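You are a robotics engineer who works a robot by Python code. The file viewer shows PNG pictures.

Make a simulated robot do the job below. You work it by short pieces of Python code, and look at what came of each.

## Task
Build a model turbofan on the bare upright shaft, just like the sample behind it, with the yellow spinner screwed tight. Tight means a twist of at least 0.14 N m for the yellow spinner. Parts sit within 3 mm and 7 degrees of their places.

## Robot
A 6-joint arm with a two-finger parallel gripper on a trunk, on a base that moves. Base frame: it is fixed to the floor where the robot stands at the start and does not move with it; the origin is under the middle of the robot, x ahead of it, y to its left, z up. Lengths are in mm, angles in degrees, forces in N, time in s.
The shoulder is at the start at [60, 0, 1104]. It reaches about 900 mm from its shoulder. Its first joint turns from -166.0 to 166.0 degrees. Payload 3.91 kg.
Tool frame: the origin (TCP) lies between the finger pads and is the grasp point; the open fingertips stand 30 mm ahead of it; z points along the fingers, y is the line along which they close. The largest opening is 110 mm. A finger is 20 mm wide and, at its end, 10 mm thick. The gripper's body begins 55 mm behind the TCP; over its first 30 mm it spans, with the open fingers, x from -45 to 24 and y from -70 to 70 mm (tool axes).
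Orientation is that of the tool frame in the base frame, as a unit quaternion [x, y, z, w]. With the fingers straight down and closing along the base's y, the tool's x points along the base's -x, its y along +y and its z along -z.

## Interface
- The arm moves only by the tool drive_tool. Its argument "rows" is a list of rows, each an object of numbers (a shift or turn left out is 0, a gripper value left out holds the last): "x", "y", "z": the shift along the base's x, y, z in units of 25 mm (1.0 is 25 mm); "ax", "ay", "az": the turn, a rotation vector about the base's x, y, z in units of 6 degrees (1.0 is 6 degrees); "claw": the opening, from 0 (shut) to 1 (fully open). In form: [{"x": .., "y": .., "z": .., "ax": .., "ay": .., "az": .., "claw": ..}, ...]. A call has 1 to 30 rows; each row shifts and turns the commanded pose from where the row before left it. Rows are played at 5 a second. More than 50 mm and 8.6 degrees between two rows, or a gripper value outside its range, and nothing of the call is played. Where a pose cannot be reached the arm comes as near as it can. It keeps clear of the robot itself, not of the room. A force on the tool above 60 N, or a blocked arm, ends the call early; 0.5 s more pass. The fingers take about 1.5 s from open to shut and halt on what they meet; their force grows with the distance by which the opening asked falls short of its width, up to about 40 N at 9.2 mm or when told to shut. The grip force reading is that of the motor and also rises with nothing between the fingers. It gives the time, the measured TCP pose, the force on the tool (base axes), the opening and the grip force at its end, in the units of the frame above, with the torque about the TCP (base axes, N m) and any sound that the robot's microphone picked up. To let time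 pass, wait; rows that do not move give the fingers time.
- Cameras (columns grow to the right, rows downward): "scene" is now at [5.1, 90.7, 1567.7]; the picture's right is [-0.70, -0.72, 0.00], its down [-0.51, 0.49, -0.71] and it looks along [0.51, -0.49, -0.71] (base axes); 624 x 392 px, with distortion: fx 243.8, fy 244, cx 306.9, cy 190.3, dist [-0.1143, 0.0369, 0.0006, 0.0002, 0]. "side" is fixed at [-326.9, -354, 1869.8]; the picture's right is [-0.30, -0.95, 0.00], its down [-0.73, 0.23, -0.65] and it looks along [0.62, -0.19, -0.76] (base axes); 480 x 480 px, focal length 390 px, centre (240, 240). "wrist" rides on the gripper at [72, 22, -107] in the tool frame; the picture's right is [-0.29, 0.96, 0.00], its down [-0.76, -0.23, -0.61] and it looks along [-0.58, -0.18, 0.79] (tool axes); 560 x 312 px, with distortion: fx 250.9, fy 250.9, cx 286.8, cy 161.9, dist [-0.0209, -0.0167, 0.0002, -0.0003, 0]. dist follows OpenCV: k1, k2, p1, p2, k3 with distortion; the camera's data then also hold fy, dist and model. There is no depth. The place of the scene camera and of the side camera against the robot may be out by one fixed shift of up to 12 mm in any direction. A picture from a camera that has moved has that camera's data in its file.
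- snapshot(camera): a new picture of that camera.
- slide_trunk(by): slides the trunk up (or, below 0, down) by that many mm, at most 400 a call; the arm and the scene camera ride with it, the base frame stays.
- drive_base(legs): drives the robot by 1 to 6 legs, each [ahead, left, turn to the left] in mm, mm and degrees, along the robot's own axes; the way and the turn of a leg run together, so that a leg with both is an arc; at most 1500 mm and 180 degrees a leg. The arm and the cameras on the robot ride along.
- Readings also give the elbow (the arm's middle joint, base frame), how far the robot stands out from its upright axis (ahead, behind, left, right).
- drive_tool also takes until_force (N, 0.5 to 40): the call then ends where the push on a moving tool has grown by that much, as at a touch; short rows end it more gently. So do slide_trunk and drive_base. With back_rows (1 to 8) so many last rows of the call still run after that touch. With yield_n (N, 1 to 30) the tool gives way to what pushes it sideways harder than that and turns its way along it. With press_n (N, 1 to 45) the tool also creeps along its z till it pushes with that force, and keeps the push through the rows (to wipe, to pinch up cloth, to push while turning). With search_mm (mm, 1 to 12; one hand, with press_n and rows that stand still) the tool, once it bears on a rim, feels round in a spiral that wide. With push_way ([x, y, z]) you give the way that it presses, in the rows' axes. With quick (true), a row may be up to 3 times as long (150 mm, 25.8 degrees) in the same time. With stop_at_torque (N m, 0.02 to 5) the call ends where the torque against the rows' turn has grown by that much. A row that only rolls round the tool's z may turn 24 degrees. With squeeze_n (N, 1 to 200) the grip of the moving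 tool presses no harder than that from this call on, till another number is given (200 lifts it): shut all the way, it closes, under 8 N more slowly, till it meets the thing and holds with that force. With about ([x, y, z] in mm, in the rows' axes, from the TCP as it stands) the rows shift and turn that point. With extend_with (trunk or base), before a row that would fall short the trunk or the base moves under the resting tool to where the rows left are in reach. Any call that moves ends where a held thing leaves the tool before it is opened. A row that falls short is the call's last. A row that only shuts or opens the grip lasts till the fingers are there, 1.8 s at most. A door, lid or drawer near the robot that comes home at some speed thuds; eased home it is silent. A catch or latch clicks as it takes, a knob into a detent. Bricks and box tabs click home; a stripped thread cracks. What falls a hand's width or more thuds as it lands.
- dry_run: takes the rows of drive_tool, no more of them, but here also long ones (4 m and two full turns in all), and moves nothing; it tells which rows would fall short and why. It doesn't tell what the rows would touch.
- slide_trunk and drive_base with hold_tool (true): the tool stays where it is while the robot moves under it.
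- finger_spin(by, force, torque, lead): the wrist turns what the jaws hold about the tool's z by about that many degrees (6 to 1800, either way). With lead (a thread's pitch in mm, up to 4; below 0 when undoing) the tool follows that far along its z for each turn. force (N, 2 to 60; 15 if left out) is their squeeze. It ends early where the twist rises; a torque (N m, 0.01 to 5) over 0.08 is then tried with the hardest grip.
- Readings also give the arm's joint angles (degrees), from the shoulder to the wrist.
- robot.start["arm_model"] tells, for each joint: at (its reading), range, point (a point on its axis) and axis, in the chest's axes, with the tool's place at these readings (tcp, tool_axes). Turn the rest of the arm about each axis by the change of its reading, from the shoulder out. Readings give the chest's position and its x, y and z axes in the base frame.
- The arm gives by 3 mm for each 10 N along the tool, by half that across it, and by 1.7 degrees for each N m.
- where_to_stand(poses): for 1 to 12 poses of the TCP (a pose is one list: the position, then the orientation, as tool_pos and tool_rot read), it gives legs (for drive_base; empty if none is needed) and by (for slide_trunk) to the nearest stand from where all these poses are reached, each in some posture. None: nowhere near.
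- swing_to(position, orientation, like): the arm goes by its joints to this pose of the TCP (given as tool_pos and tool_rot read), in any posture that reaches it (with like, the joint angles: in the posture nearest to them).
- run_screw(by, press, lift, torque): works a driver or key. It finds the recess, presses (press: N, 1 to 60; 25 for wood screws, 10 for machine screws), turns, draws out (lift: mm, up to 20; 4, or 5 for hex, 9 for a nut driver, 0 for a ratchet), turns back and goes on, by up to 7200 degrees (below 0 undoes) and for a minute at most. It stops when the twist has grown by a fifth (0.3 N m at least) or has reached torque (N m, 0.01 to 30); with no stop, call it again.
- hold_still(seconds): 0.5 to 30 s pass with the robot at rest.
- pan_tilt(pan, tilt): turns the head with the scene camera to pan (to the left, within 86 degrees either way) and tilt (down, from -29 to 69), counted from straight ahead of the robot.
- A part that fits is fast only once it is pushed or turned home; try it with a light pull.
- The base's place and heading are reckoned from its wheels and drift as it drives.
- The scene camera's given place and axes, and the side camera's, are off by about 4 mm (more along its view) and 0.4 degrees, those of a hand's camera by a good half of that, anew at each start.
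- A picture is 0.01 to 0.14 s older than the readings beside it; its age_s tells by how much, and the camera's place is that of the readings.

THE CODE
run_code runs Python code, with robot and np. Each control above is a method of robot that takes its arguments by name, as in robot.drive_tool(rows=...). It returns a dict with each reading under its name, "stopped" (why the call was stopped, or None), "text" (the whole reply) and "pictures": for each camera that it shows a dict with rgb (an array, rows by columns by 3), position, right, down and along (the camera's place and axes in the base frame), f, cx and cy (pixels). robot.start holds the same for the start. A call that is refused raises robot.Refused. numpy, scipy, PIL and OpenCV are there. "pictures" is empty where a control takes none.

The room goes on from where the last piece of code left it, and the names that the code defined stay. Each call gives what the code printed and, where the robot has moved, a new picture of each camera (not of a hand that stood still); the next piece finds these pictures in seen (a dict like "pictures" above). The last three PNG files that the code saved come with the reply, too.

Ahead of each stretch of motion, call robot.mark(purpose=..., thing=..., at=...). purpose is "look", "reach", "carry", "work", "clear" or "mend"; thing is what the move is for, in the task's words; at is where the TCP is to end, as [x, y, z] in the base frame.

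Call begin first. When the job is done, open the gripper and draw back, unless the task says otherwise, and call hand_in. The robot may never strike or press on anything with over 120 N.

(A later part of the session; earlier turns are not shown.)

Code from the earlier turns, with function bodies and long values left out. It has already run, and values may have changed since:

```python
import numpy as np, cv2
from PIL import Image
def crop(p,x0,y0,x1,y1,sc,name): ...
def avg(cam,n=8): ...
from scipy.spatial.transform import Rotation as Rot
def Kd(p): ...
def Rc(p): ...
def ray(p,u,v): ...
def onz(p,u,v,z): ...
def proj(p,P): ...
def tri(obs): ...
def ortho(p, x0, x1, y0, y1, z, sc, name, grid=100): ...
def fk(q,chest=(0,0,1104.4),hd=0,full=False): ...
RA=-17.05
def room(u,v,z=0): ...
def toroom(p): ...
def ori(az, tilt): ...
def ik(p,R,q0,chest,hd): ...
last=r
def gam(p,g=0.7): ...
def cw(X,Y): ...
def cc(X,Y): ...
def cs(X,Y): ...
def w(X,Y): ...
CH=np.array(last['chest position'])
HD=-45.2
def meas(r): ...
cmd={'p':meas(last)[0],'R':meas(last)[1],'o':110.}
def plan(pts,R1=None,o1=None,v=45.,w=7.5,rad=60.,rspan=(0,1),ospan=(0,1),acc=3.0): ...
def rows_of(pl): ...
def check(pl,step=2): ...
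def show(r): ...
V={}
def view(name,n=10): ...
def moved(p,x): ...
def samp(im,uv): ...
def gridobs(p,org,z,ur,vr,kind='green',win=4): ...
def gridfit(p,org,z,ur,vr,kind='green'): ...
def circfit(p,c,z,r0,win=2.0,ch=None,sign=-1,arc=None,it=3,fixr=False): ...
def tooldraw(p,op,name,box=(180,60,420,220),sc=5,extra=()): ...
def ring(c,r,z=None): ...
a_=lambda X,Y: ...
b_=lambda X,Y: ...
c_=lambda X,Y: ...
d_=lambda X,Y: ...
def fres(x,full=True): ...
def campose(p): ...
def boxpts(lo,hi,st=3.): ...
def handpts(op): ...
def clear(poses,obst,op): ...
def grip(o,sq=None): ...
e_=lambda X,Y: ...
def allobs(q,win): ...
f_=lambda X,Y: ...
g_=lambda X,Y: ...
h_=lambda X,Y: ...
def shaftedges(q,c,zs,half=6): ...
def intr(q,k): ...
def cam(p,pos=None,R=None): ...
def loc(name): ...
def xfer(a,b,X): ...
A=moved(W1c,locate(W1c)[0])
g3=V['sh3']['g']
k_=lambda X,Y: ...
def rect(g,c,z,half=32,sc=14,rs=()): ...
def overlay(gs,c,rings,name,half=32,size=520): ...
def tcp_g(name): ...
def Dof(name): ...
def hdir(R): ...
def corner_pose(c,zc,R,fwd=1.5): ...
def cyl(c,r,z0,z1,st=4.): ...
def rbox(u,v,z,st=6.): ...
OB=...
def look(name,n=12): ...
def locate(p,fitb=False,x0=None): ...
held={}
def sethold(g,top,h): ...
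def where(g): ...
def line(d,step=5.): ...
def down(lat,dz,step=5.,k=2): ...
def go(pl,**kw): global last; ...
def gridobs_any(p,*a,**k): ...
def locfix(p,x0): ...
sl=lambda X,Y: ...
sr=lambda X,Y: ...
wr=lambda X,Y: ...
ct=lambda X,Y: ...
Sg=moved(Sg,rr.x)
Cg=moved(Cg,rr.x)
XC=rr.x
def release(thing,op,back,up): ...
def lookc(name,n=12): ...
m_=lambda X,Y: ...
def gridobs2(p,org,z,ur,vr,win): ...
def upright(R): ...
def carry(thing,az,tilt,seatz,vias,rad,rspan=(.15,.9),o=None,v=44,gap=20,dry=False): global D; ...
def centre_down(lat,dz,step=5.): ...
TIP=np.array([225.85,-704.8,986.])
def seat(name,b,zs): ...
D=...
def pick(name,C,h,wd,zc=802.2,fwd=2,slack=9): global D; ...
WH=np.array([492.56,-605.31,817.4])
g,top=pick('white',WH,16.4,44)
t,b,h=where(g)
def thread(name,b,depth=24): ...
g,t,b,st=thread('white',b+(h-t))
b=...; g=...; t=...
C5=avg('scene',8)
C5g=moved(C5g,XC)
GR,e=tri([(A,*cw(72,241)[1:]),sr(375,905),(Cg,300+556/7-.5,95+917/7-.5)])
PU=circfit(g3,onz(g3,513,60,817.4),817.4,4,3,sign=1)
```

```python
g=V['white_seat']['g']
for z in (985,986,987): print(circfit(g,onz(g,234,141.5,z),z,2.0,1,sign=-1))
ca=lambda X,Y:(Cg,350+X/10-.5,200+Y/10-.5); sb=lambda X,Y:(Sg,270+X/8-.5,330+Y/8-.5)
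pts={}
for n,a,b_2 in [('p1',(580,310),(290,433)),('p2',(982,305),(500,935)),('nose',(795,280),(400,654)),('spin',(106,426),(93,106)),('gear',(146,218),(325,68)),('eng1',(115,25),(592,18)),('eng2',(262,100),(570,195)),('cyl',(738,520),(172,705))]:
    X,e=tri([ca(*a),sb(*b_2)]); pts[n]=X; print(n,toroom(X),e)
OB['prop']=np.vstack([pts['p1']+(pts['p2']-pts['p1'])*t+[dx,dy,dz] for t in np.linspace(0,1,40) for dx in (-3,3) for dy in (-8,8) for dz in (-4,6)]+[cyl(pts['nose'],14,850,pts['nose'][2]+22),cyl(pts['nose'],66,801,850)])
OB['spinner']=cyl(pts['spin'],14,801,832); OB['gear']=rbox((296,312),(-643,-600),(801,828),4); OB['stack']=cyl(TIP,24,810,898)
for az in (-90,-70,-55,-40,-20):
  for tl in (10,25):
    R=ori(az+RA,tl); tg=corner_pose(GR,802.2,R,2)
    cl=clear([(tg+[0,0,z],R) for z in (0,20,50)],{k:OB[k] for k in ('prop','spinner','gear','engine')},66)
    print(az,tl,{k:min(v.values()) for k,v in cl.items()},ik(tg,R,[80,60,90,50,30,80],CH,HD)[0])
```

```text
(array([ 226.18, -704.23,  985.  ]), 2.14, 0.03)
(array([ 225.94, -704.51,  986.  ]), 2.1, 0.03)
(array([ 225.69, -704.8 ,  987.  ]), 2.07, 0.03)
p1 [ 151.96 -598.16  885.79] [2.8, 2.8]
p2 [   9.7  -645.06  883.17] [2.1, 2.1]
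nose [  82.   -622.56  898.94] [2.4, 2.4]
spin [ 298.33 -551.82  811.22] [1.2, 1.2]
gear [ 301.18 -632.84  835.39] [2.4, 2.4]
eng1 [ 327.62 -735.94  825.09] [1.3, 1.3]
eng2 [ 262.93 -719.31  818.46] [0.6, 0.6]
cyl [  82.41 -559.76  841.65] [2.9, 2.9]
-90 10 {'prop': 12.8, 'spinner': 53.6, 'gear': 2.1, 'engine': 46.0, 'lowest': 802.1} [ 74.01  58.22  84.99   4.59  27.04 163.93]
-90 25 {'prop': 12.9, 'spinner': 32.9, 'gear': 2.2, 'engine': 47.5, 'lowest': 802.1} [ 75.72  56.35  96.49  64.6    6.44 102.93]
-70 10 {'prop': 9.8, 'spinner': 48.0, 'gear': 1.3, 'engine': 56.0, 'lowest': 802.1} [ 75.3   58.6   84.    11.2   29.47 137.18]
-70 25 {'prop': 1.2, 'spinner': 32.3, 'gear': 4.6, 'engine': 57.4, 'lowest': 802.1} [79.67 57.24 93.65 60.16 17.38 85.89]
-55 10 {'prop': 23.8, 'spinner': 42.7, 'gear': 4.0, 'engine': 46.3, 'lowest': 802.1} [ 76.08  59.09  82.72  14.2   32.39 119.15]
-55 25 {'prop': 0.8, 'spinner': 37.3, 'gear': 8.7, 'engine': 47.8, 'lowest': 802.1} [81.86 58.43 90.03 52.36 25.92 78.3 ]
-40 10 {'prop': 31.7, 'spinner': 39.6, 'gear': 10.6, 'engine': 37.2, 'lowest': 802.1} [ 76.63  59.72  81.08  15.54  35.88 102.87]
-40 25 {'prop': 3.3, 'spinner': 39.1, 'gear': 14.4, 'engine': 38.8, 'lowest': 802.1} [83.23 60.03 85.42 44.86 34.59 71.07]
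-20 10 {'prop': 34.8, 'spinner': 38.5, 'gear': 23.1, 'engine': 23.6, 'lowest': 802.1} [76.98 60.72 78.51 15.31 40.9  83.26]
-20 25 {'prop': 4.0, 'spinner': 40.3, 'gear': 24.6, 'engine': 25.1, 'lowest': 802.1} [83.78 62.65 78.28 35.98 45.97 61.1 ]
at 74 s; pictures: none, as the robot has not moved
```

```python
TIP=np.array([225.8,-704.65,986.4])
OB['gear']=rbox((296,312),(-643,-600),(801,838),4)
r=release('silver compressor',54,36,22)
Rg=ori(-25+RA,0); D=np.array([1.,0,-.5]); GR[2]=817.4; tg=np.r_[GR[:2],811.3+30]
pl=plan([tg+D+[0,0,105]+room(10,0),tg+D+[0,0,26]],Rg,32,v=36,rad=60,rspan=(0,.55),ospan=(.2,.9))
cl=clear([(p-D,R) for p,R,o in pl]+[(tg,Rg)],OB,54); print(len(pl),{k:v for k,v in cl.items() if min(v.values())<60}); check(pl,3)
if min(min(cl[k].values()) for k in ('shaft','stack','prop'))>12:
    robot.mark(purpose='reach',thing='green stator',at=(tg+D).tolist())
    r=go(pl); g=look('green_pre')
    print(circfit(g,GR,817.4,4,3,sign=1))
    overlay([g],circfit(g,GR,817.4,4,3,sign=1)[0],[(10,817.4),(14,810),(26,810),(26,801)],'a.png',size=700)
```

```text
t 75.2 pos [ 192.3 -678.1  935.9] err [ 2.32  0.24 -0.2 ] [0.06, -0.09, 0.3] F [0.2, -0.1, 0.1] T [0.0, 0.01, 0.01] open 53.4 grip 0.2 q [69.6, 42.6, 0.0, 98.3, 46.3, 42.5, 66.2] chest [241.5, -199.5, 1103.0] stopped None
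  >> joints allow a turn about the tool's z of: [100.0, -240.0]
10 {'shaft': {'fing': 31.7, 'body': 53.0, 'cam': 77.3}, 'engine': {'fing': 33.5, 'body': 67.1, 'cam': 104.0}, 'spinner': {'fing': 45.4, 'body': 67.1, 'cam': 156.0}, 'stack': {'fing': 20.5, 'body': 99.2, 'cam': 108.0}, 'prop': {'fing': 77.1, 'body': 47.5, 'cam': 161.3}, 'gear': {'fing': 25.6, 'body': 58.8, 'cam': 105.3}}
0 [ 184.38 -678.71  936.5 ] [70.11 42.35 97.55 44.14 42.85 68.1 ] dq 2.2 0.0
3 [ 130.24 -682.27  940.35] [69.43 42.93 89.72 17.51 45.58 93.21] dq 10.9 0.0
6 [  54.5  -685.93  916.01] [ 72.1   50.15  79.68  -0.01  50.14 104.76] dq 3.7 0.0
9 [  44.13 -684.38  866.8 ] [ 73.24  56.21  78.72  -0.01  45.04 103.63] dq 0.7 0.0
every row is in reach
t 77.8 pos [  46.6 -685.4  864.4] err [ 2.47 -1.02 -2.4 ] [-0.11, 0.04, -0.04] F [-0.4, 0.0, 0.2] T [0.01, 0.0, -0.01] open 31.5 grip 0.0 q [72.9, 56.5, 0.0, 78.9, 0.1, 44.5, 103.9] chest [241.2, -199.7, 1103.0] stopped None
  >> joints allow a turn about the tool's z of: [60.0, -270.0]
  grid fit [ 0.41 -1.56 -1.06 -0.15 -0.18  0.02] [0, 65] 0.016
  D [-0.73  1.86  1.35] rot err [-0.15 -0.18  0.02]
(array([  43.23, -683.65,  817.4 ]), 4.0, 0.04)
at 78 s; pictures: scene, wrist, side, a.png
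```

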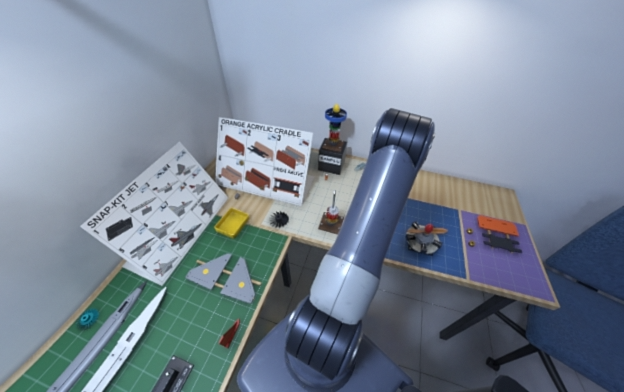

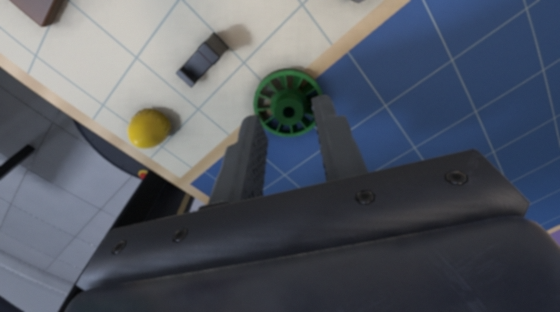

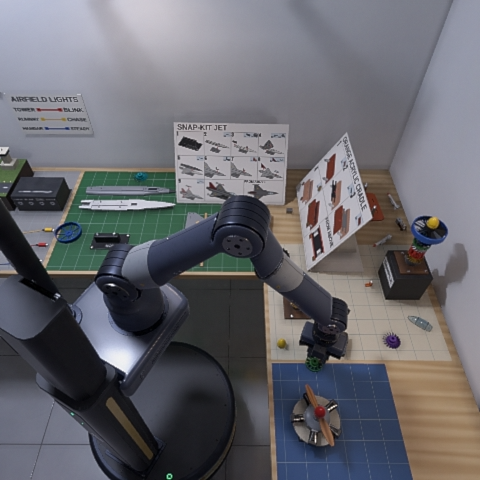

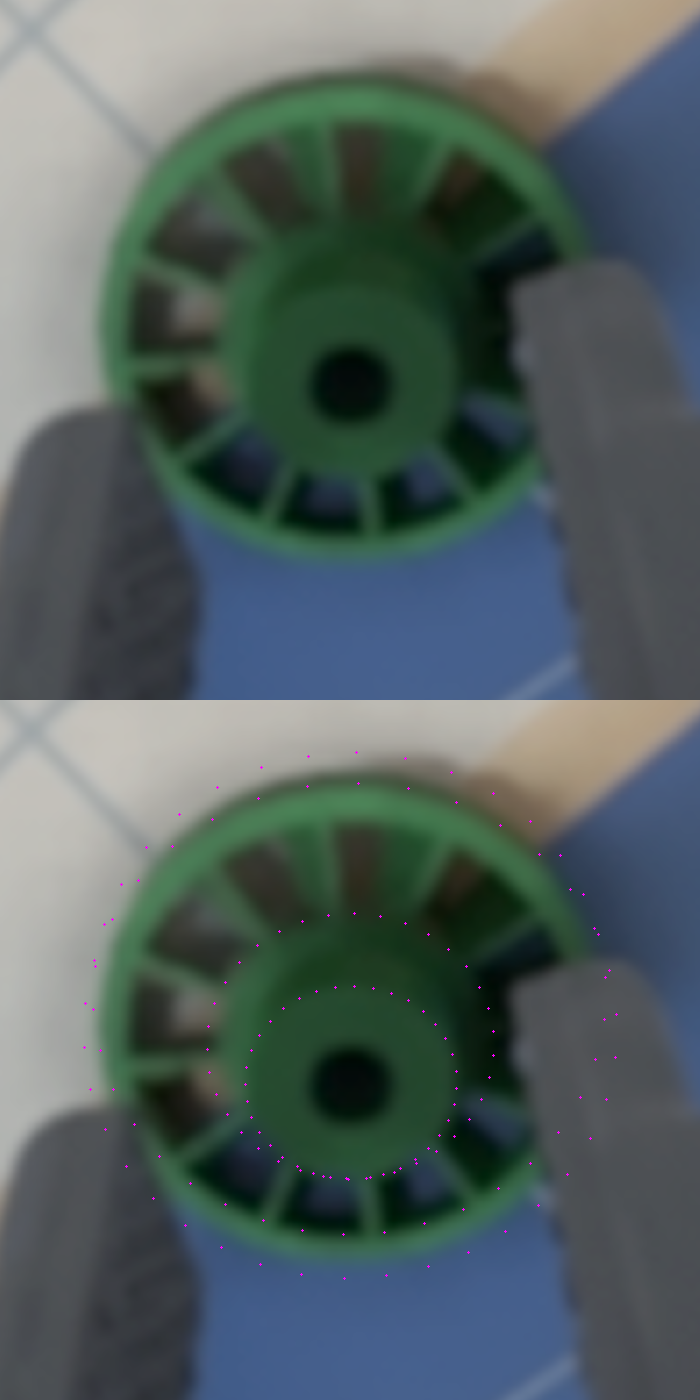

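```python
GR=np.array([43.23,-683.65,817.4])
def pickhub(name,C,wd,zt,slack=9):
    global D
    D=Dof(name+'_pre'); Rt=V[name+'_pre']['g']['tR']; tg=np.r_[C[:2],zt]-Rt@[0,0,30]
    pl=plan([tg+D],None,wd+slack,v=15,acc=2)
    r=go(pl+[(pl[-1][0],pl[-1][1],max(0,wd-9.5) if wd-9.5>=12 else 0)])
    g=look(name+'_held'); print('  tips',g['tp']+g['tR']@[0,0,30])
    top=circfit(g,C,C[2],4,2.5,sign=1); print('  bore',top); sethold(g,top[0],C[2]-801); print(held)
    return g,top[0]
g,top=pickhub('green',GR,20,810.8)
tooldraw(g,last['opening'],'a.png',box=(220,70,380,200),sc=8,extra=[ring(top,24.5,809.5),ring(top,4.1)])
gp=V['green_pre']['g']; overlay([gp,g,A],pts['spin'],[(13,801),(11,815),(2,829)],'b.png',half=26)
```

```text
t 79.4 pos [  44.4 -681.6  840.4] err [ 2.    0.11 -1.75] [-0.04, -0.11, -0.04] F [0.0, 0.5, -0.6] T [0.0, 0.02, 0.01] open 17.7 grip 39.6 q [73.3, 59.2, 0.0, 78.8, 0.1, 42.1, 103.5] chest [241.2, -199.7, 1103.0] stopped None
  >> joints allow a turn about the tool's z of: [70.0, -270.0]
  grid fit [ 0.02 -0.91 -0.11  0.03 -0.31  0.01] [0, 63] 0.018
  D [-0.6   0.86  0.29] rot err [ 0.03 -0.31  0.01]
  tips [  43.16 -682.56  811.87]
  bore (array([  43.64, -683.24,  817.4 ]), 4.1, 0.09)
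{'top': array([ 0.83,  0.17, 24.47]), 'bot': array([ 0.77,  0.23, 40.87]), 'h': np.float64(16.399999999999977)}
at 79 s; pictures: scene, wrist, side, a.png, b.png
```

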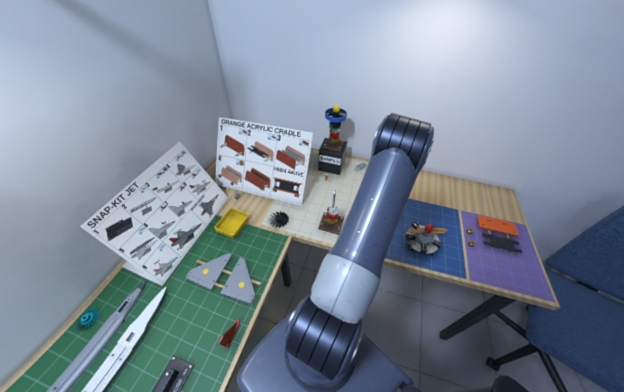

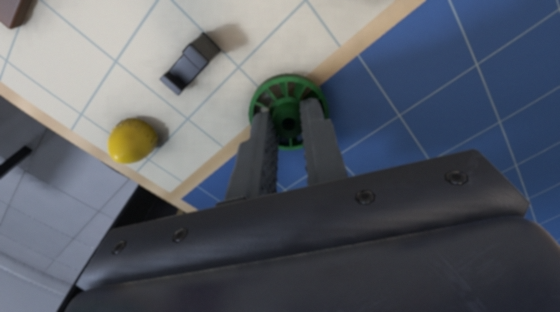

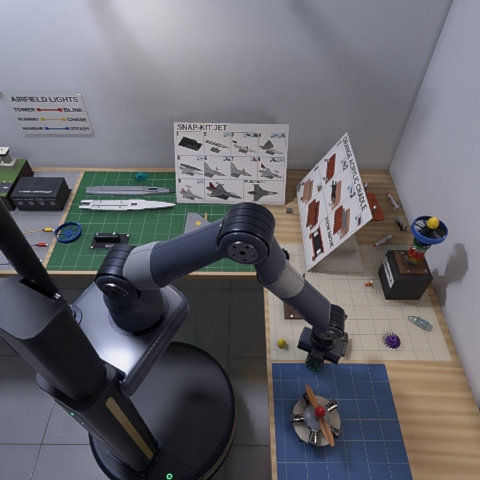

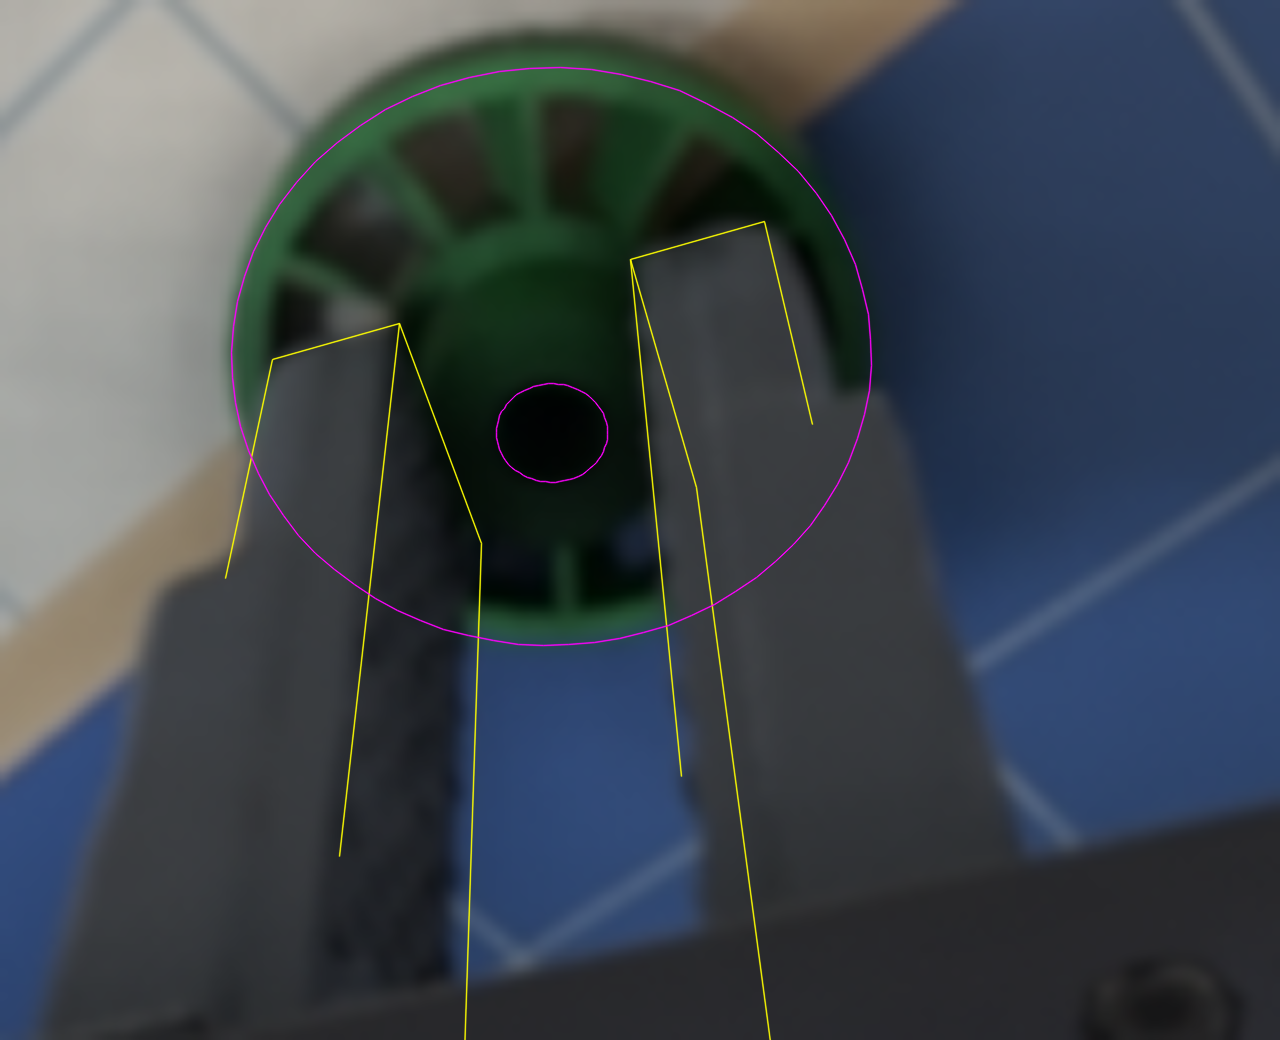

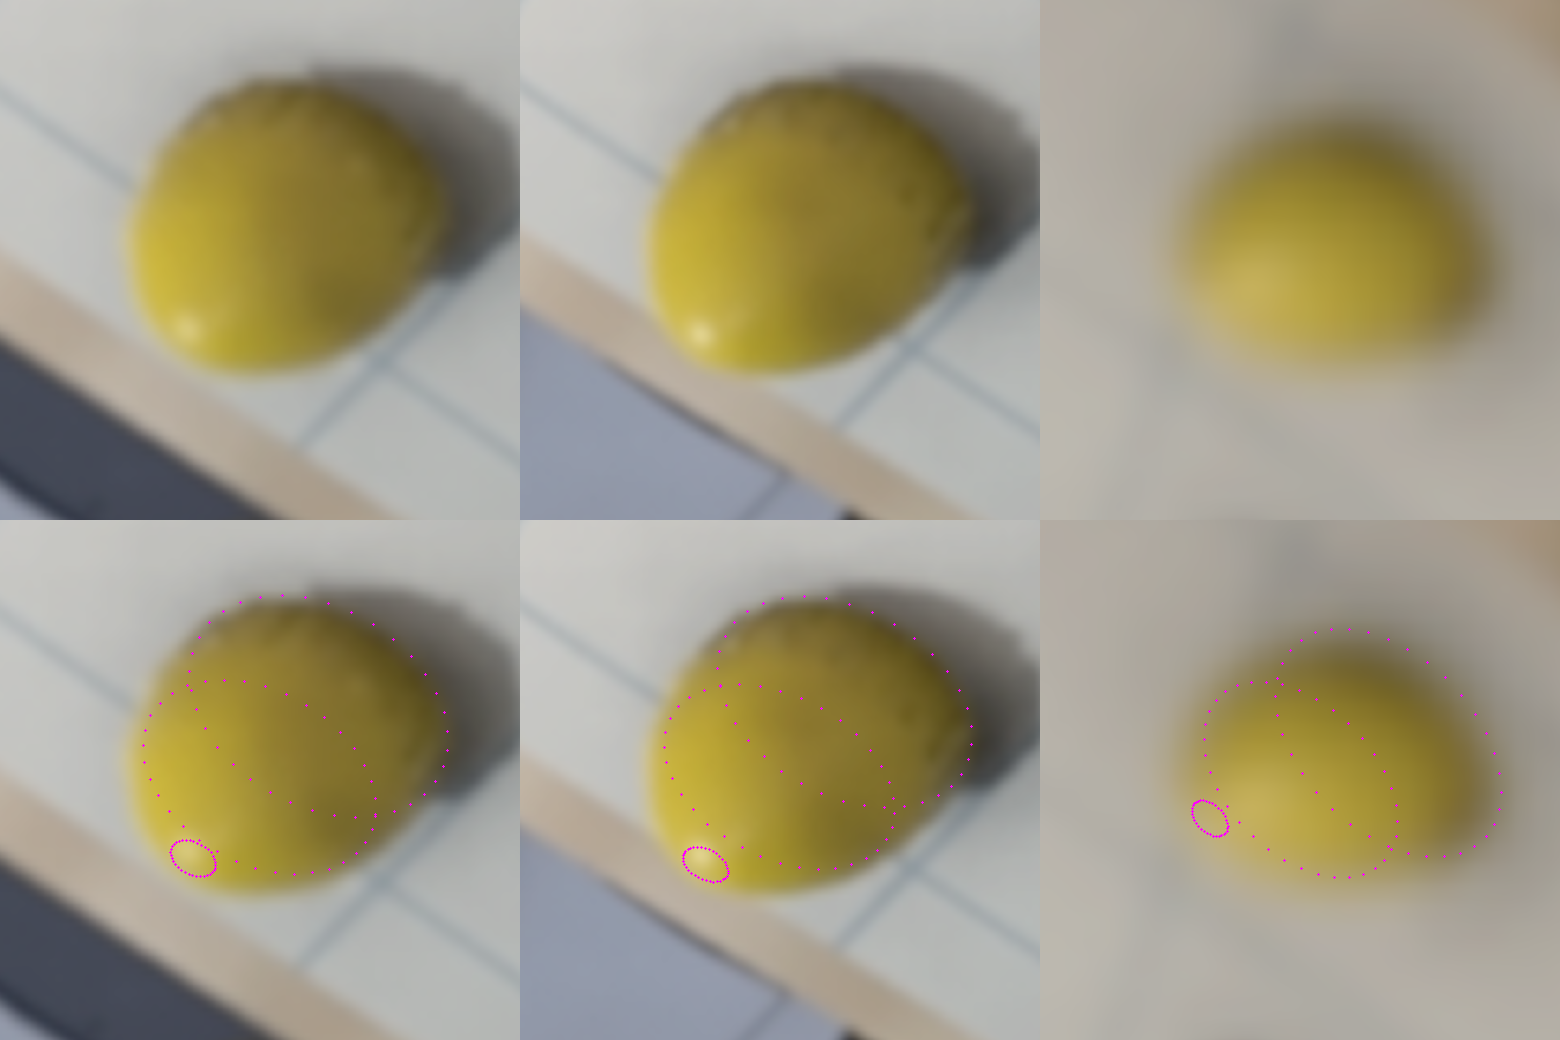

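```python
DS=np.array([-0.2,.3,0.]); RERR=Rot.from_rotvec(np.radians([-.05,-.25,0])).as_matrix()
r=carry('green stator',-25,0,897.8,lambda ov:[np.r_[cmd['p'][:2],ov[2]+25]+room(15,0),ov+[0,0,28]],[90,40],v=38,gap=11)
g=look('green_over'); t,b,h=where(g)
tooldraw(dict(g,rgb=gam(g)),0,'a.png',box=(240,65,340,165),sc=10,extra=[ring(TIP,2.6),ring(t,4.1),ring(t,10),ring(b+[0,0,8.5],24.5)])
```

```text
13 {'shaft': {'fing': 22.0, 'body': 106.3, 'cam': 117.2}, 'gear': {'fing': 34.2, 'body': 66.1, 'cam': 111.2}}
on the way down {'shaft': {'fing': 5.6, 'body': 6.7, 'cam': 85.7}, 'poster': {'fing': 148.1, 'body': 142.5, 'cam': 104.2}, 'lowest': {'fing': 908.6, 'body': 993.2, 'cam': 1033.4}}
t 82.5 pos [ 226.1 -703.2 1036. ] err [ 1.14  0.49 -2.27] [-0.12, -0.04, -0.04] F [0.1, -0.3, -0.1] T [0.02, -0.01, -0.01] open 17.3 grip 39.8 q [51.8, 34.1, 0.0, 83.1, 0.1, 62.8, 125.0] chest [241.8, -199.5, 1103.0] stopped None
  >> joints allow a turn about the tool's z of: [40.0, -290.0]
  grid fit [-0.08  0.74 -0.53 -0.14 -0.25 -0.02] [127, 123] 0.033
  D [-0.4  -0.49  0.85] rot err [-0.14 -0.25 -0.02]
  top [ 226.   -703.9  1012.95] seen (array([ 226.35, -703.99, 1012.95]), 2.7, 0.07) bottom-tip [ 0.2   0.73 10.15]
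at 82 s; pictures: scene, wrist, side, a.png
```

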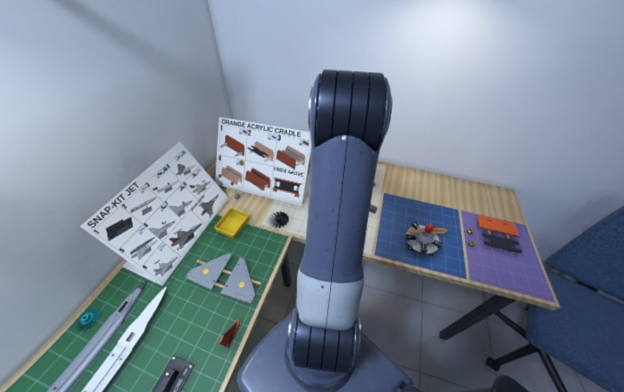

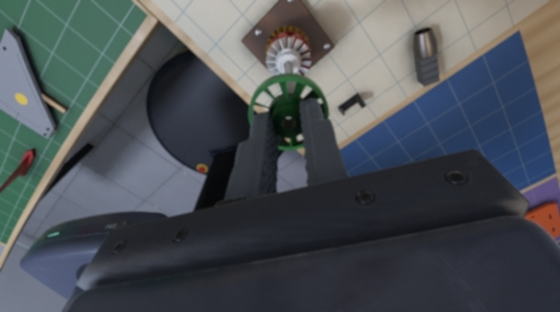

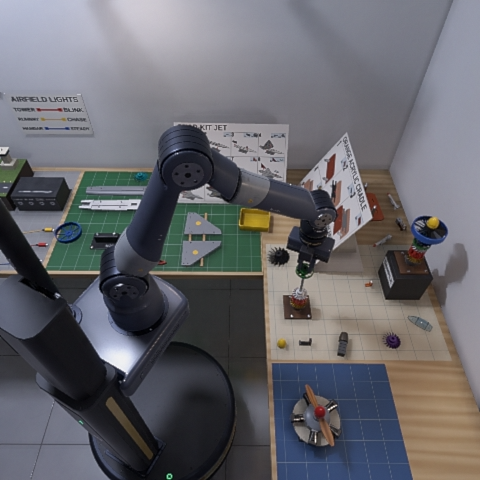

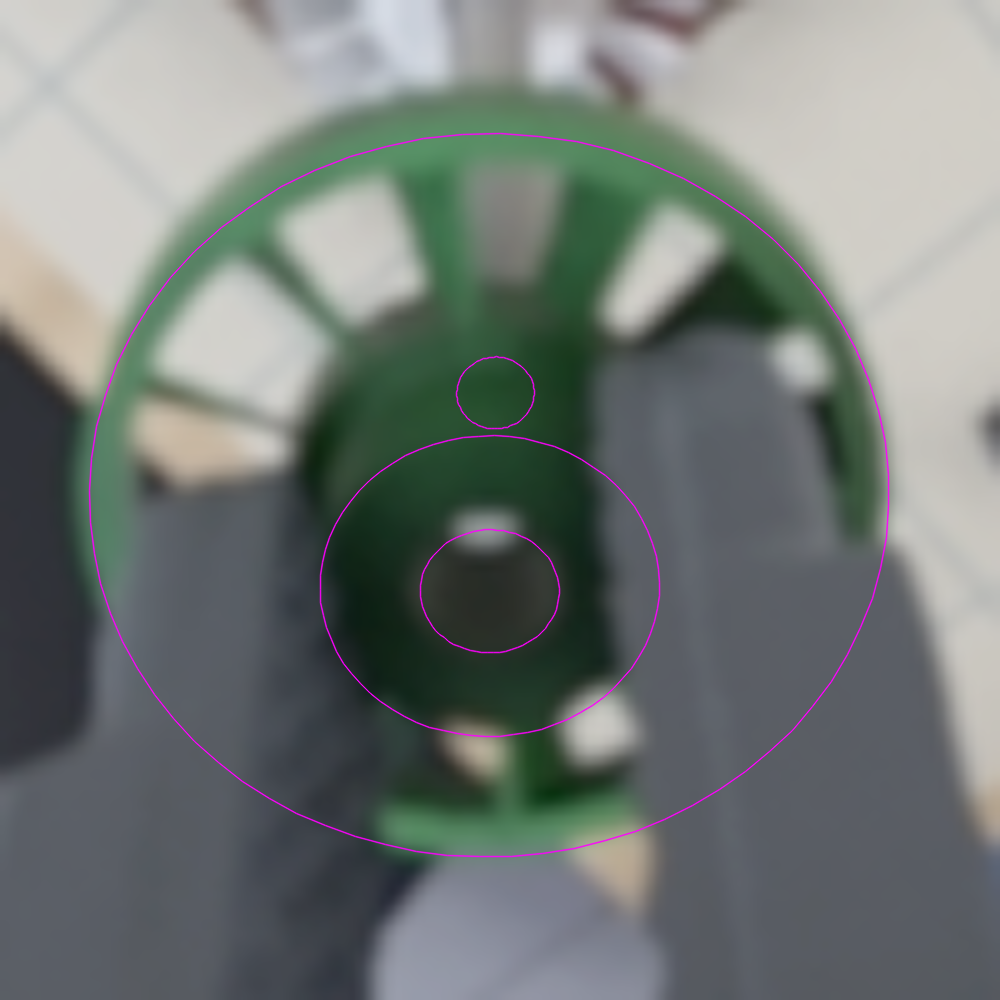

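```python
ga,gb=V['green_held']['g'],V['green_over']['g']
def big(g,box,sc,gm=.5): return cv2.resize(np.ascontiguousarray(gam(g,gm)[box[1]:box[3],box[0]:box[2]]),None,fx=sc,fy=sc,interpolation=cv2.INTER_CUBIC)
box=(243,68,335,158)
ims=[big(ga,box,9),big(gb,box,9)]
for im in ims:
    for k in range(0,900,90): im[k:k+1,::3]=255; im[::3,k:k+1]=255
Image.fromarray(np.hstack(ims)).save('a.png')
```

```text
at 82 s; pictures: a.png
```

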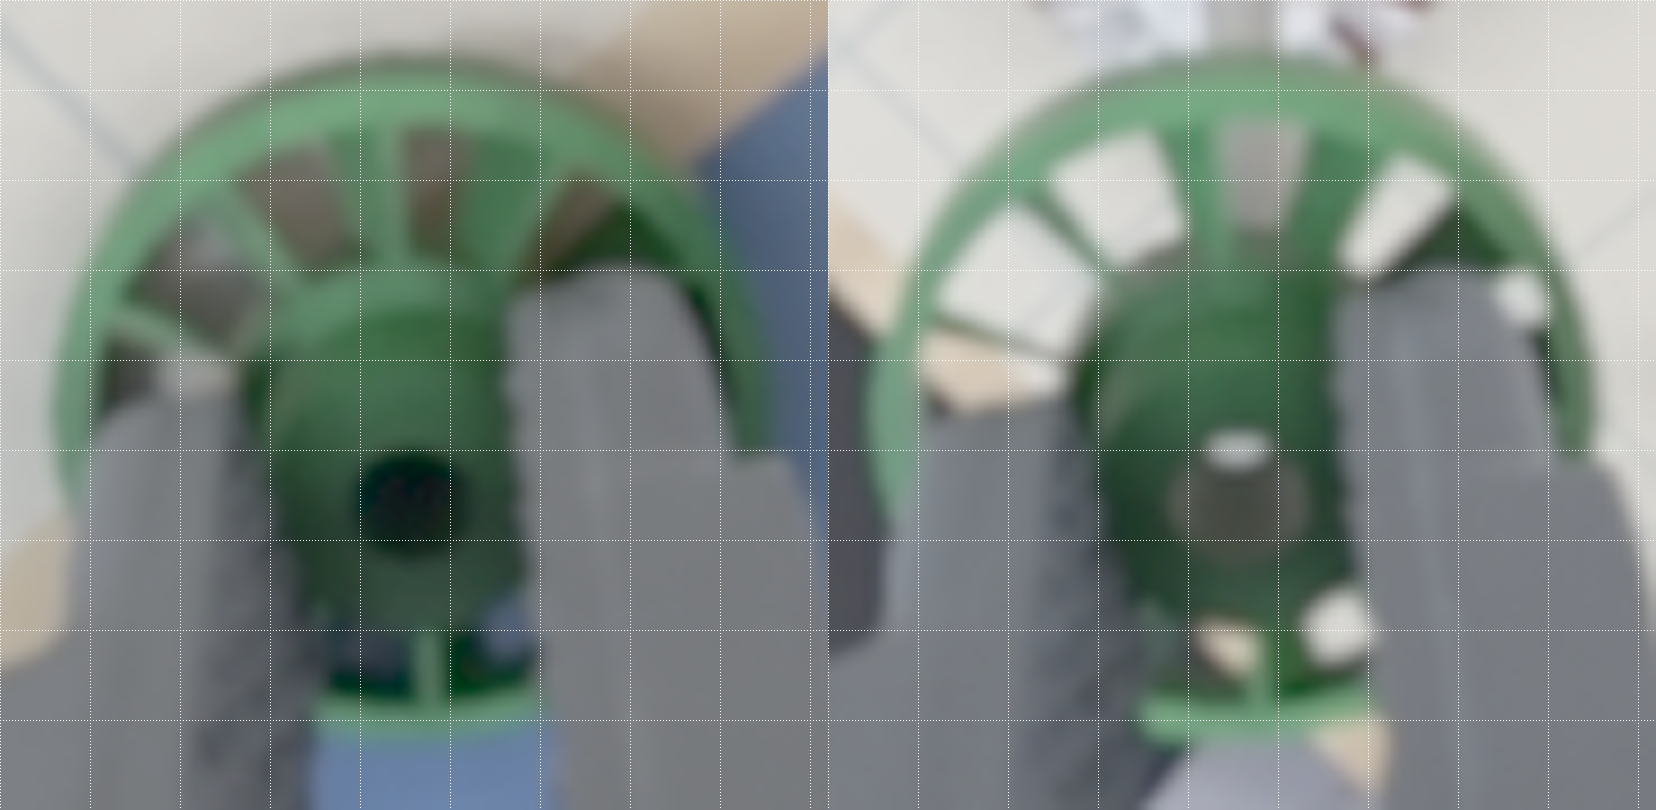

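```python
g,t,b,st=thread('green',b)
if not st: g,t,b=seat('green',b,897.8)
print('purple',[circfit(V[n]['g'],[43,-927],817.4,4,3.5,sign=1) for n in ('sh1','sh3','white_over')])
overlay([V[n]['g'] for n in ('sh1','sh3','white_over')],[43,-927],[(10,817.4),(4,817.4),(26,809),(26,802)],'a.png',half=36)
```

```text
t 84.3 pos [ 225.7 -704.8 1003.2] err [ 0.94 -0.39 -0.92] [-0.23, -0.0, -0.04] F [0.5, -0.6, 0.3] T [-0.05, 0.01, -0.02] open 17.3 grip 40.0 q [51.8, 37.2, 0.0, 84.9, 0.1, 57.9, 125.0] chest [241.8, -199.7, 1103.0] stopped None
  >> joints allow a turn about the tool's z of: [40.0, -290.0]
  grid fit [ 0.13  0.81  0.07 -0.17 -0.2  -0.01] [88, 128] 0.039
  D [-0.5  -0.49  0.25] rot err [-0.17 -0.2  -0.01]
  top [ 225.87 -704.64  979.4 ] seen (array([ 226.02, -704.45,  979.4 ]), 9.48, 0.16) bottom-tip [  0.06  -0.02 -23.4 ]
t 85.7 pos [ 227.4 -704.7  940.6] err [ 2.64 -0.29 -2.32] [0.03, 0.02, -0.04] F [-1.2, -0.2, -0.6] T [0.0, 0.03, -0.01] open 17.3 grip 40.2 q [51.7, 43.7, 0.0, 86.8, 0.1, 49.5, 125.1] chest [241.7, -199.7, 1103.0] stopped None
  >> joints allow a turn about the tool's z of: [40.0, -290.0]
t 86.8 pos [ 227.5 -703.8  939.4] err [2.74 0.61 3.48] [-0.23, -0.0, -0.04] F [-1.0, -0.1, 0.4] T [-0.05, 0.03, -0.01] open 17.3 grip 39.7 q [51.8, 43.8, 0.0, 87.1, 0.1, 49.1, 125.0] chest [241.8, -199.8, 1102.9] stopped stopped in row 3: the force on the tool changed by as much as was asked; the commanded pose now lies on the row's line, as far along as the tool got
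  >> joints allow a turn about the tool's z of: [40.0, -290.0]
  >> stopped in row 3: the force on the tool changed by as much as was asked; the commanded pose now lies on the row's line, as far along as the tool got
  grid fit [ 0.35  0.53  0.96 -0.12 -0.17 -0.  ] [44, 135] 0.029
  D [-0.68 -0.32 -0.72] rot err [-0.12 -0.17 -0.  ]
  top [ 226.04 -704.79  915.65] seen (array([ 227.68, -709.55,  915.65]), 4.9, 0.35) bottom-tip [  0.22  -0.16 -87.15]
  seat z 899.2514227849098 top 915.6513970585684
purple [(array([  40.69, -931.08,  817.4 ]), 3.57, 0.06), (array([  40.71, -931.04,  817.4 ]), 3.69, 0.04), (array([  40.62, -931.04,  817.4 ]), 3.61, 0.04)]
at 87 s; pictures: scene, wrist, side, a.png
```

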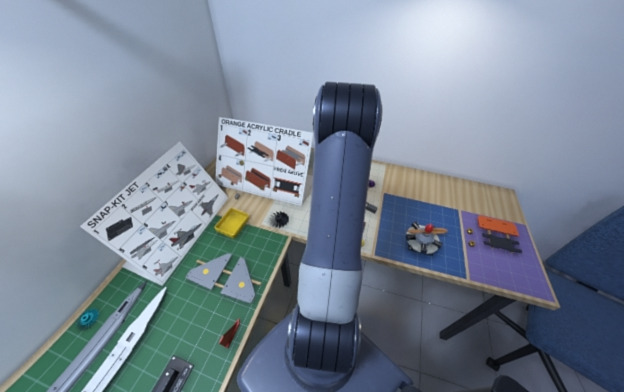

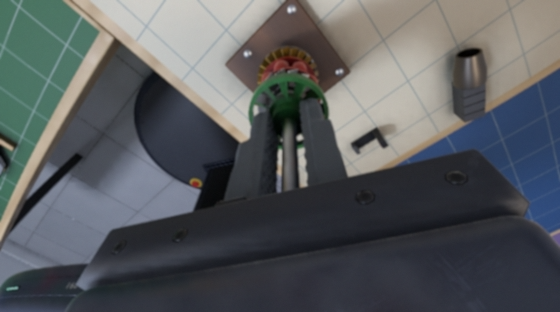

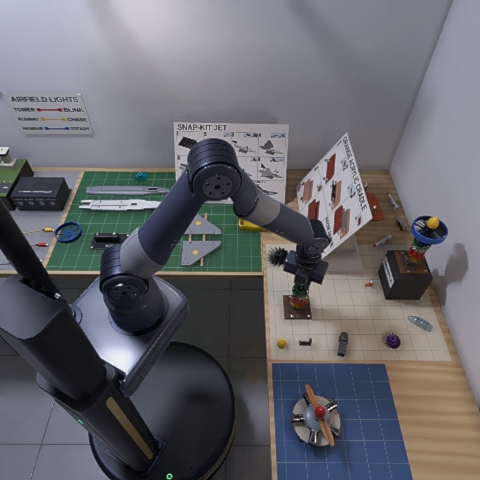

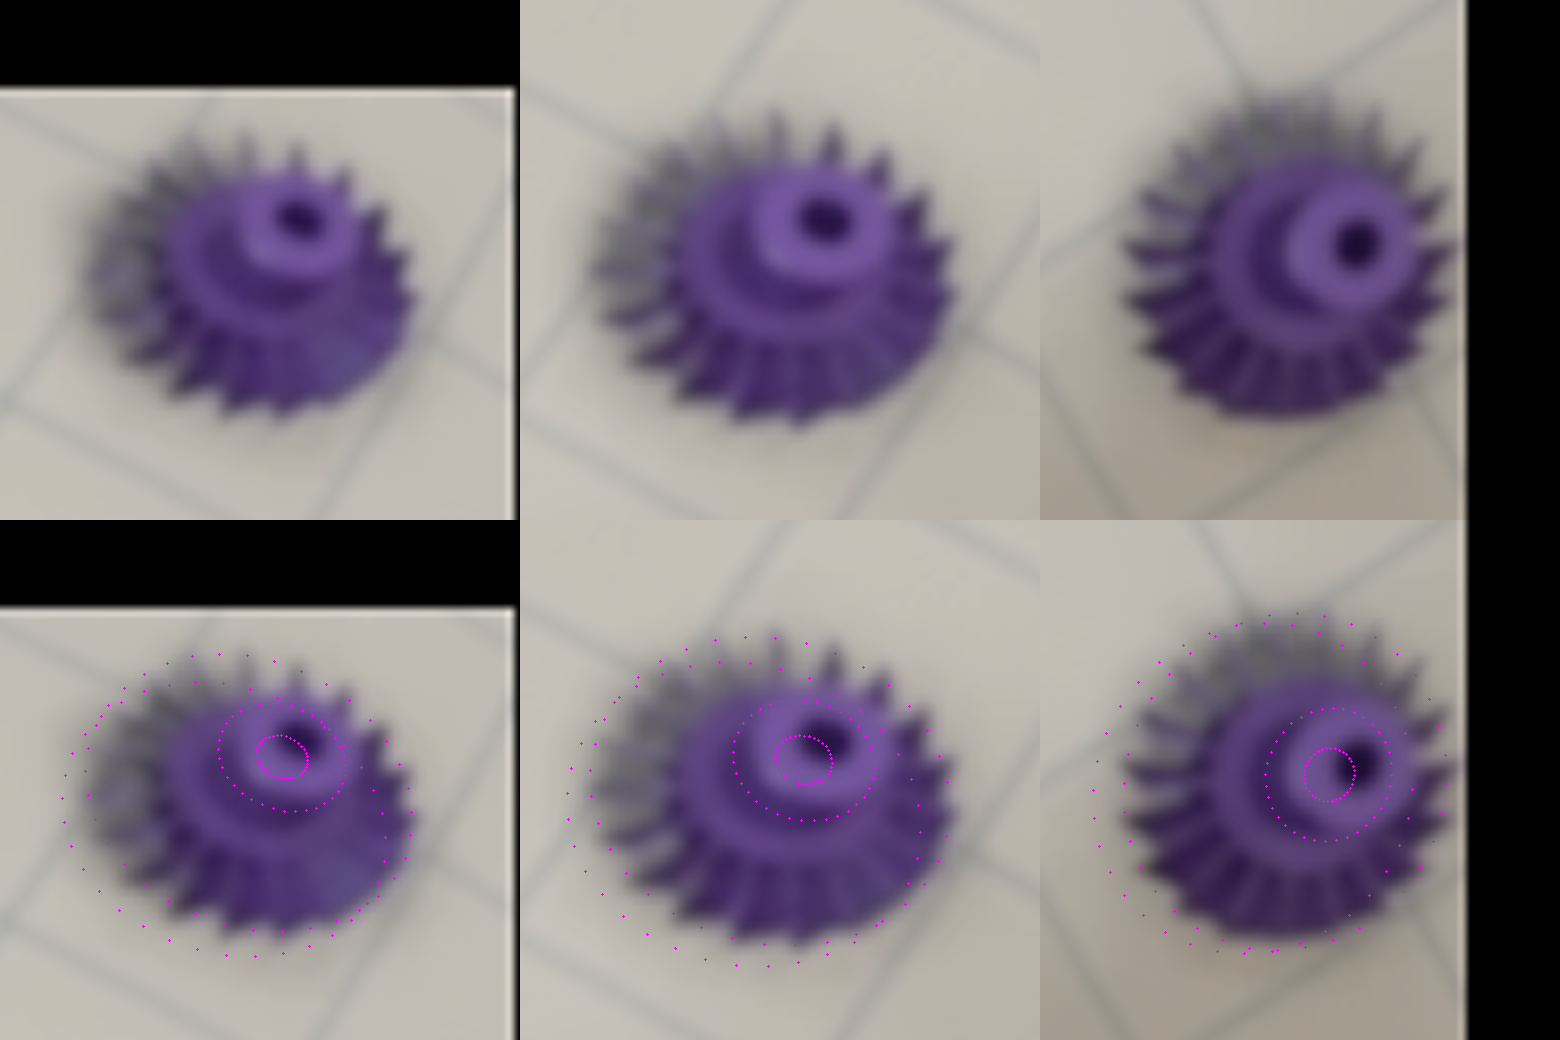

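```python
PU=np.array([40.67,-931.05,817.4]); OB['stack']=np.vstack([cyl(TIP,25,810,907),cyl(TIP,10,907,915)])
OB['sample']=np.vstack([rbox((445,570),(-1030,-895),(801,925),8),cyl(room(508,-962),50,925,1130,8)])
r=release('green stator',30,30,45)
Rg=ori(-55+RA,30); D=np.array([0.5,0,0.]); tg=corner_pose(PU,802.2,Rg,2)
pl=plan([room(345,-720,1000),tg+D+[0,0,100]-hdir(Rg)*10,tg+D+[0,0,22]],Rg,64,v=38,rad=[60,70],rspan=(0.1,.8),ospan=(.3,.8))
cl=clear([(p-D,R) for p,R,o in pl[:4]],OB,32); print(len(pl),{k:v for k,v in cl.items() if min(v.values())<60})
cl2=clear([(p-D,R) for p,R,o in pl[4:]]+[(tg,Rg)],OB,64); print({k:v for k,v in cl2.items() if min(v.values())<60}); check(pl,3)
if min(min(c[k].values()) for c in (cl,cl2) for k in OB)>12:
    robot.mark(purpose='reach',thing='purple compressor',at=(tg+D).tolist())
    r=go(pl); g=look('purple_pre')
    print(circfit(g,PU,817.4,4,3,sign=1))
    overlay([g],PU,[(10,817.4),(15,810),(26,809),(26,802)],'a.png',half=34)
```

```text
t 88.5 pos [ 203.1 -685.   985.8] err [ 0.62 -0.68  1.4 ] [-0.12, -0.04, -0.04] F [-0.5, 0.8, -0.4] T [0.02, 0.0, 0.01] open 30.6 grip 0.0 q [55.1, 37.0, 0.0, 89.1, 0.1, 53.9, 121.7] chest [241.7, -199.5, 1103.0] stopped None
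  >> joints allow a turn about the tool's z of: [50.0, -290.0]
13 {'shaft': {'fing': 16.8, 'body': 53.3, 'cam': 107.1}, 'stack': {'fing': 42.2, 'body': 125.1, 'cam': 171.4}}
{'engine': {'fing': 75.0, 'body': 36.5, 'cam': 176.9}}
0 [ 198.71 -689.05  985.1 ] [ 55.58  37.66  87.81   0.03  54.59 121.26] dq 1.3 0.0
3 [ 145.94 -755.46  994.36] [ 61.27  44.89  72.96   4.39  58.78 118.36] dq 5.8 0.0
6 [  85.   -839.66  972.88] [ 67.85  55.93  58.54  18.28  52.62 119.34] dq 4.9 0.0
9 [  39.64 -912.01  908.41] [ 70.52  71.99  40.85  27.69  47.95 121.05] dq 6.5 0.0
12 [  38.52 -922.87  855.03] [ 70.19  79.35  35.24  28.35  46.25 120.28] dq 0.8 0.0
every row is in reach
t 91.6 pos [  41.8 -923.4  854.6] err [ 3.28 -0.53 -0.43] [-0.13, 0.03, 0.14] F [-0.8, -0.1, 0.1] T [0.0, 0.04, 0.02] open 64.4 grip 0.1 q [69.9, 79.0, 0.0, 36.3, 28.7, 45.4, 119.9] chest [240.2, -199.9, 1103.5] stopped None
  >> joints allow a turn about the tool's z of: [50.0, -290.0]
  grid fit [ 1.99 -0.01 -0.02 -0.21 -0.22  0.16] [0, 224] 0.036
  D [-2.43  0.44  0.01] rot err [-0.21 -0.22  0.16]
(array([  40.53, -930.85,  817.4 ]), 3.85, 0.14)
at 92 s; pictures: scene, wrist, side, a.png
```

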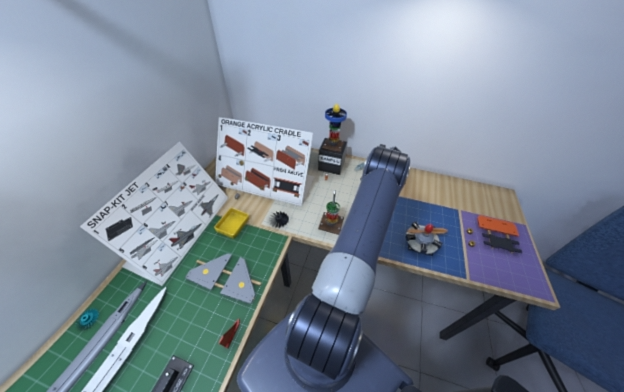

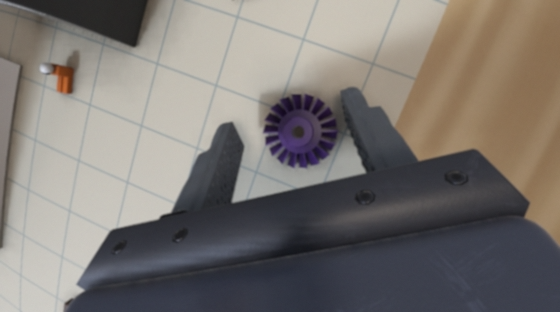

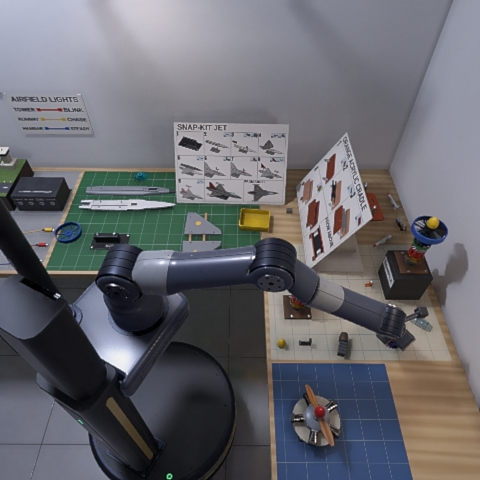

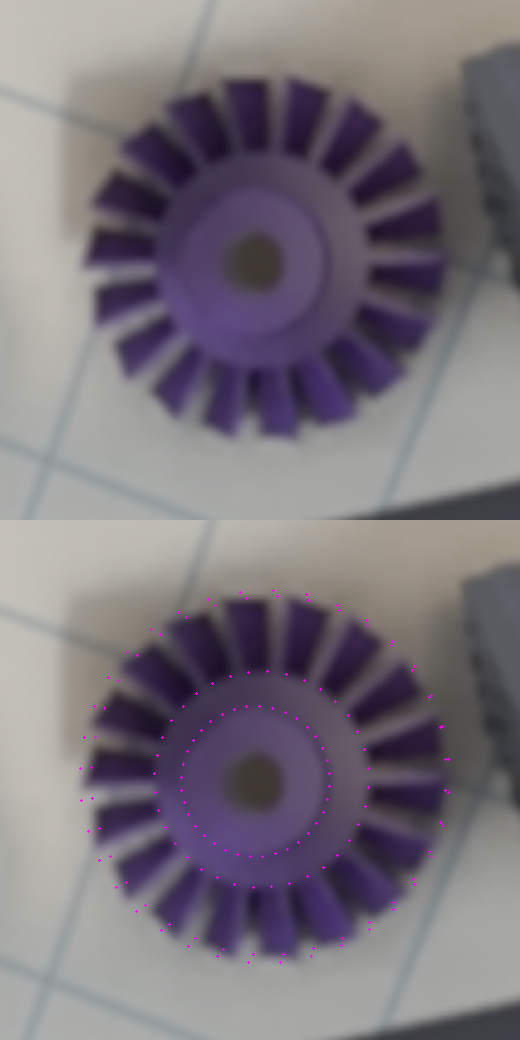

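```python
PU=np.array([40.6,-930.95,817.4])
g,top=pick('purple',PU,16.4,50)
print('hub',circfit(g,top,817.4,10,1.5,sign=0),'drum',circfit(g,top,810,15,2,sign=0))
tooldraw(dict(g,rgb=gam(g)),last['opening'],'b.png',box=(220,70,380,200),sc=7,extra=[ring(top,25,809),ring(top,15,810),ring(top,10),ring(top,4.1)])
if last['grasp_force']>20 and 44<last['opening']<52:
    DS=np.array([-0.3,-.3,-.3]); RERR=Rot.from_rotvec(np.radians([-.05,-.25,0])).as_matrix()
    r=carry('purple compressor',-25,30,914.4,lambda ov:[np.r_[cmd['p'][:2],ov[2]+22]+room(10,30),ov+[0,0,28]],[110,40],v=38,gap=11)
    g=look('purple_over'); t,b,h=where(g)
    print('hub',circfit(g,t,t[2],10,1.5,sign=0),'drum',circfit(g,t,t[2]-7.4,15,2,sign=0))
    tooldraw(dict(g,rgb=gam(g)),0,'a.png',box=(240,85,340,175),sc=10,extra=[ring(TIP,2.6),ring(b,4.1),ring(t,4.1),ring(t,10),ring(b+[0,0,8],25)])
```

```text
t 93.1 pos [  37.5 -921.5  832.9] err [ 2.12  0.73 -0.11] [-0.03, -0.08, 0.01] F [0.0, -0.7, 1.1] T [0.0, -0.01, 0.02] open 49.6 grip 36.3 q [70.3, 81.9, 0.0, 34.2, 29.2, 45.0, 119.0] chest [240.2, -199.9, 1103.5] stopped None
  >> joints allow a turn about the tool's z of: [50.0, -290.0]
  grid fit [ 0.32 -0.41 -0.1  -0.11 -0.32  0.12] [0, 191] 0.034
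  D [-1.    0.63  0.04] rot err [-0.11 -0.32  0.12]
  corner [  38.59 -929.19  802.16]
  bore (array([  38.48, -931.29,  817.4 ]), 3.58, 0.15)
{'top': array([-0.33,  0.69, 17.81]), 'bot': array([-8.58,  0.77, 31.99]), 'h': 16.4}
hub (array([  39.2 , -931.66,  817.4 ]), 9.55, 0.13) drum (array([  38.9 , -931.31,  810.  ]), 15.0, 0.06)
16 {'shaft': {'fing': 23.8, 'body': 94.5, 'cam': 166.5}}
on the way down {'shaft': {'fing': 20.9, 'body': 22.8, 'cam': 85.1}, 'poster': {'fing': 145.6, 'body': 191.7, 'cam': 184.4}, 'lowest': {'fing': 915.2, 'body': 970.9, 'cam': 1065.2}}
t 96.8 pos [ 222.5 -698.5 1028.3] err [ 3.03  0.18 -0.77] [0.17, 0.03, -0.23] F [-0.7, -0.2, 0.5] T [0.0, -0.02, -0.03] open 49.6 grip 35.3 q [64.2, 30.9, 0.0, 96.0, 38.4, 47.7, 87.8] chest [240.8, -199.0, 1102.9] stopped None
  >> joints allow a turn about the tool's z of: [80.0, -260.0]
  grid fit [ 0.7  -0.5  -0.26  0.2  -0.2  -0.14] [335, 294] 0.033
  D [-1.18  0.06  0.16] rot err [ 0.2  -0.2  -0.14]
  top [ 226.66 -704.96 1013.31] seen (array([ 227.22, -704.43, 1013.31]), 4.23, 0.09) bottom-tip [ 0.84 -0.24 10.51]
hub (array([ 227.27, -704.48, 1013.31]), 9.81, 0.07) drum (array([ 227.23, -704.89, 1005.91]), 14.8, 0.1)
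at 97 s; pictures: scene, wrist, side, b.png, a.png
```

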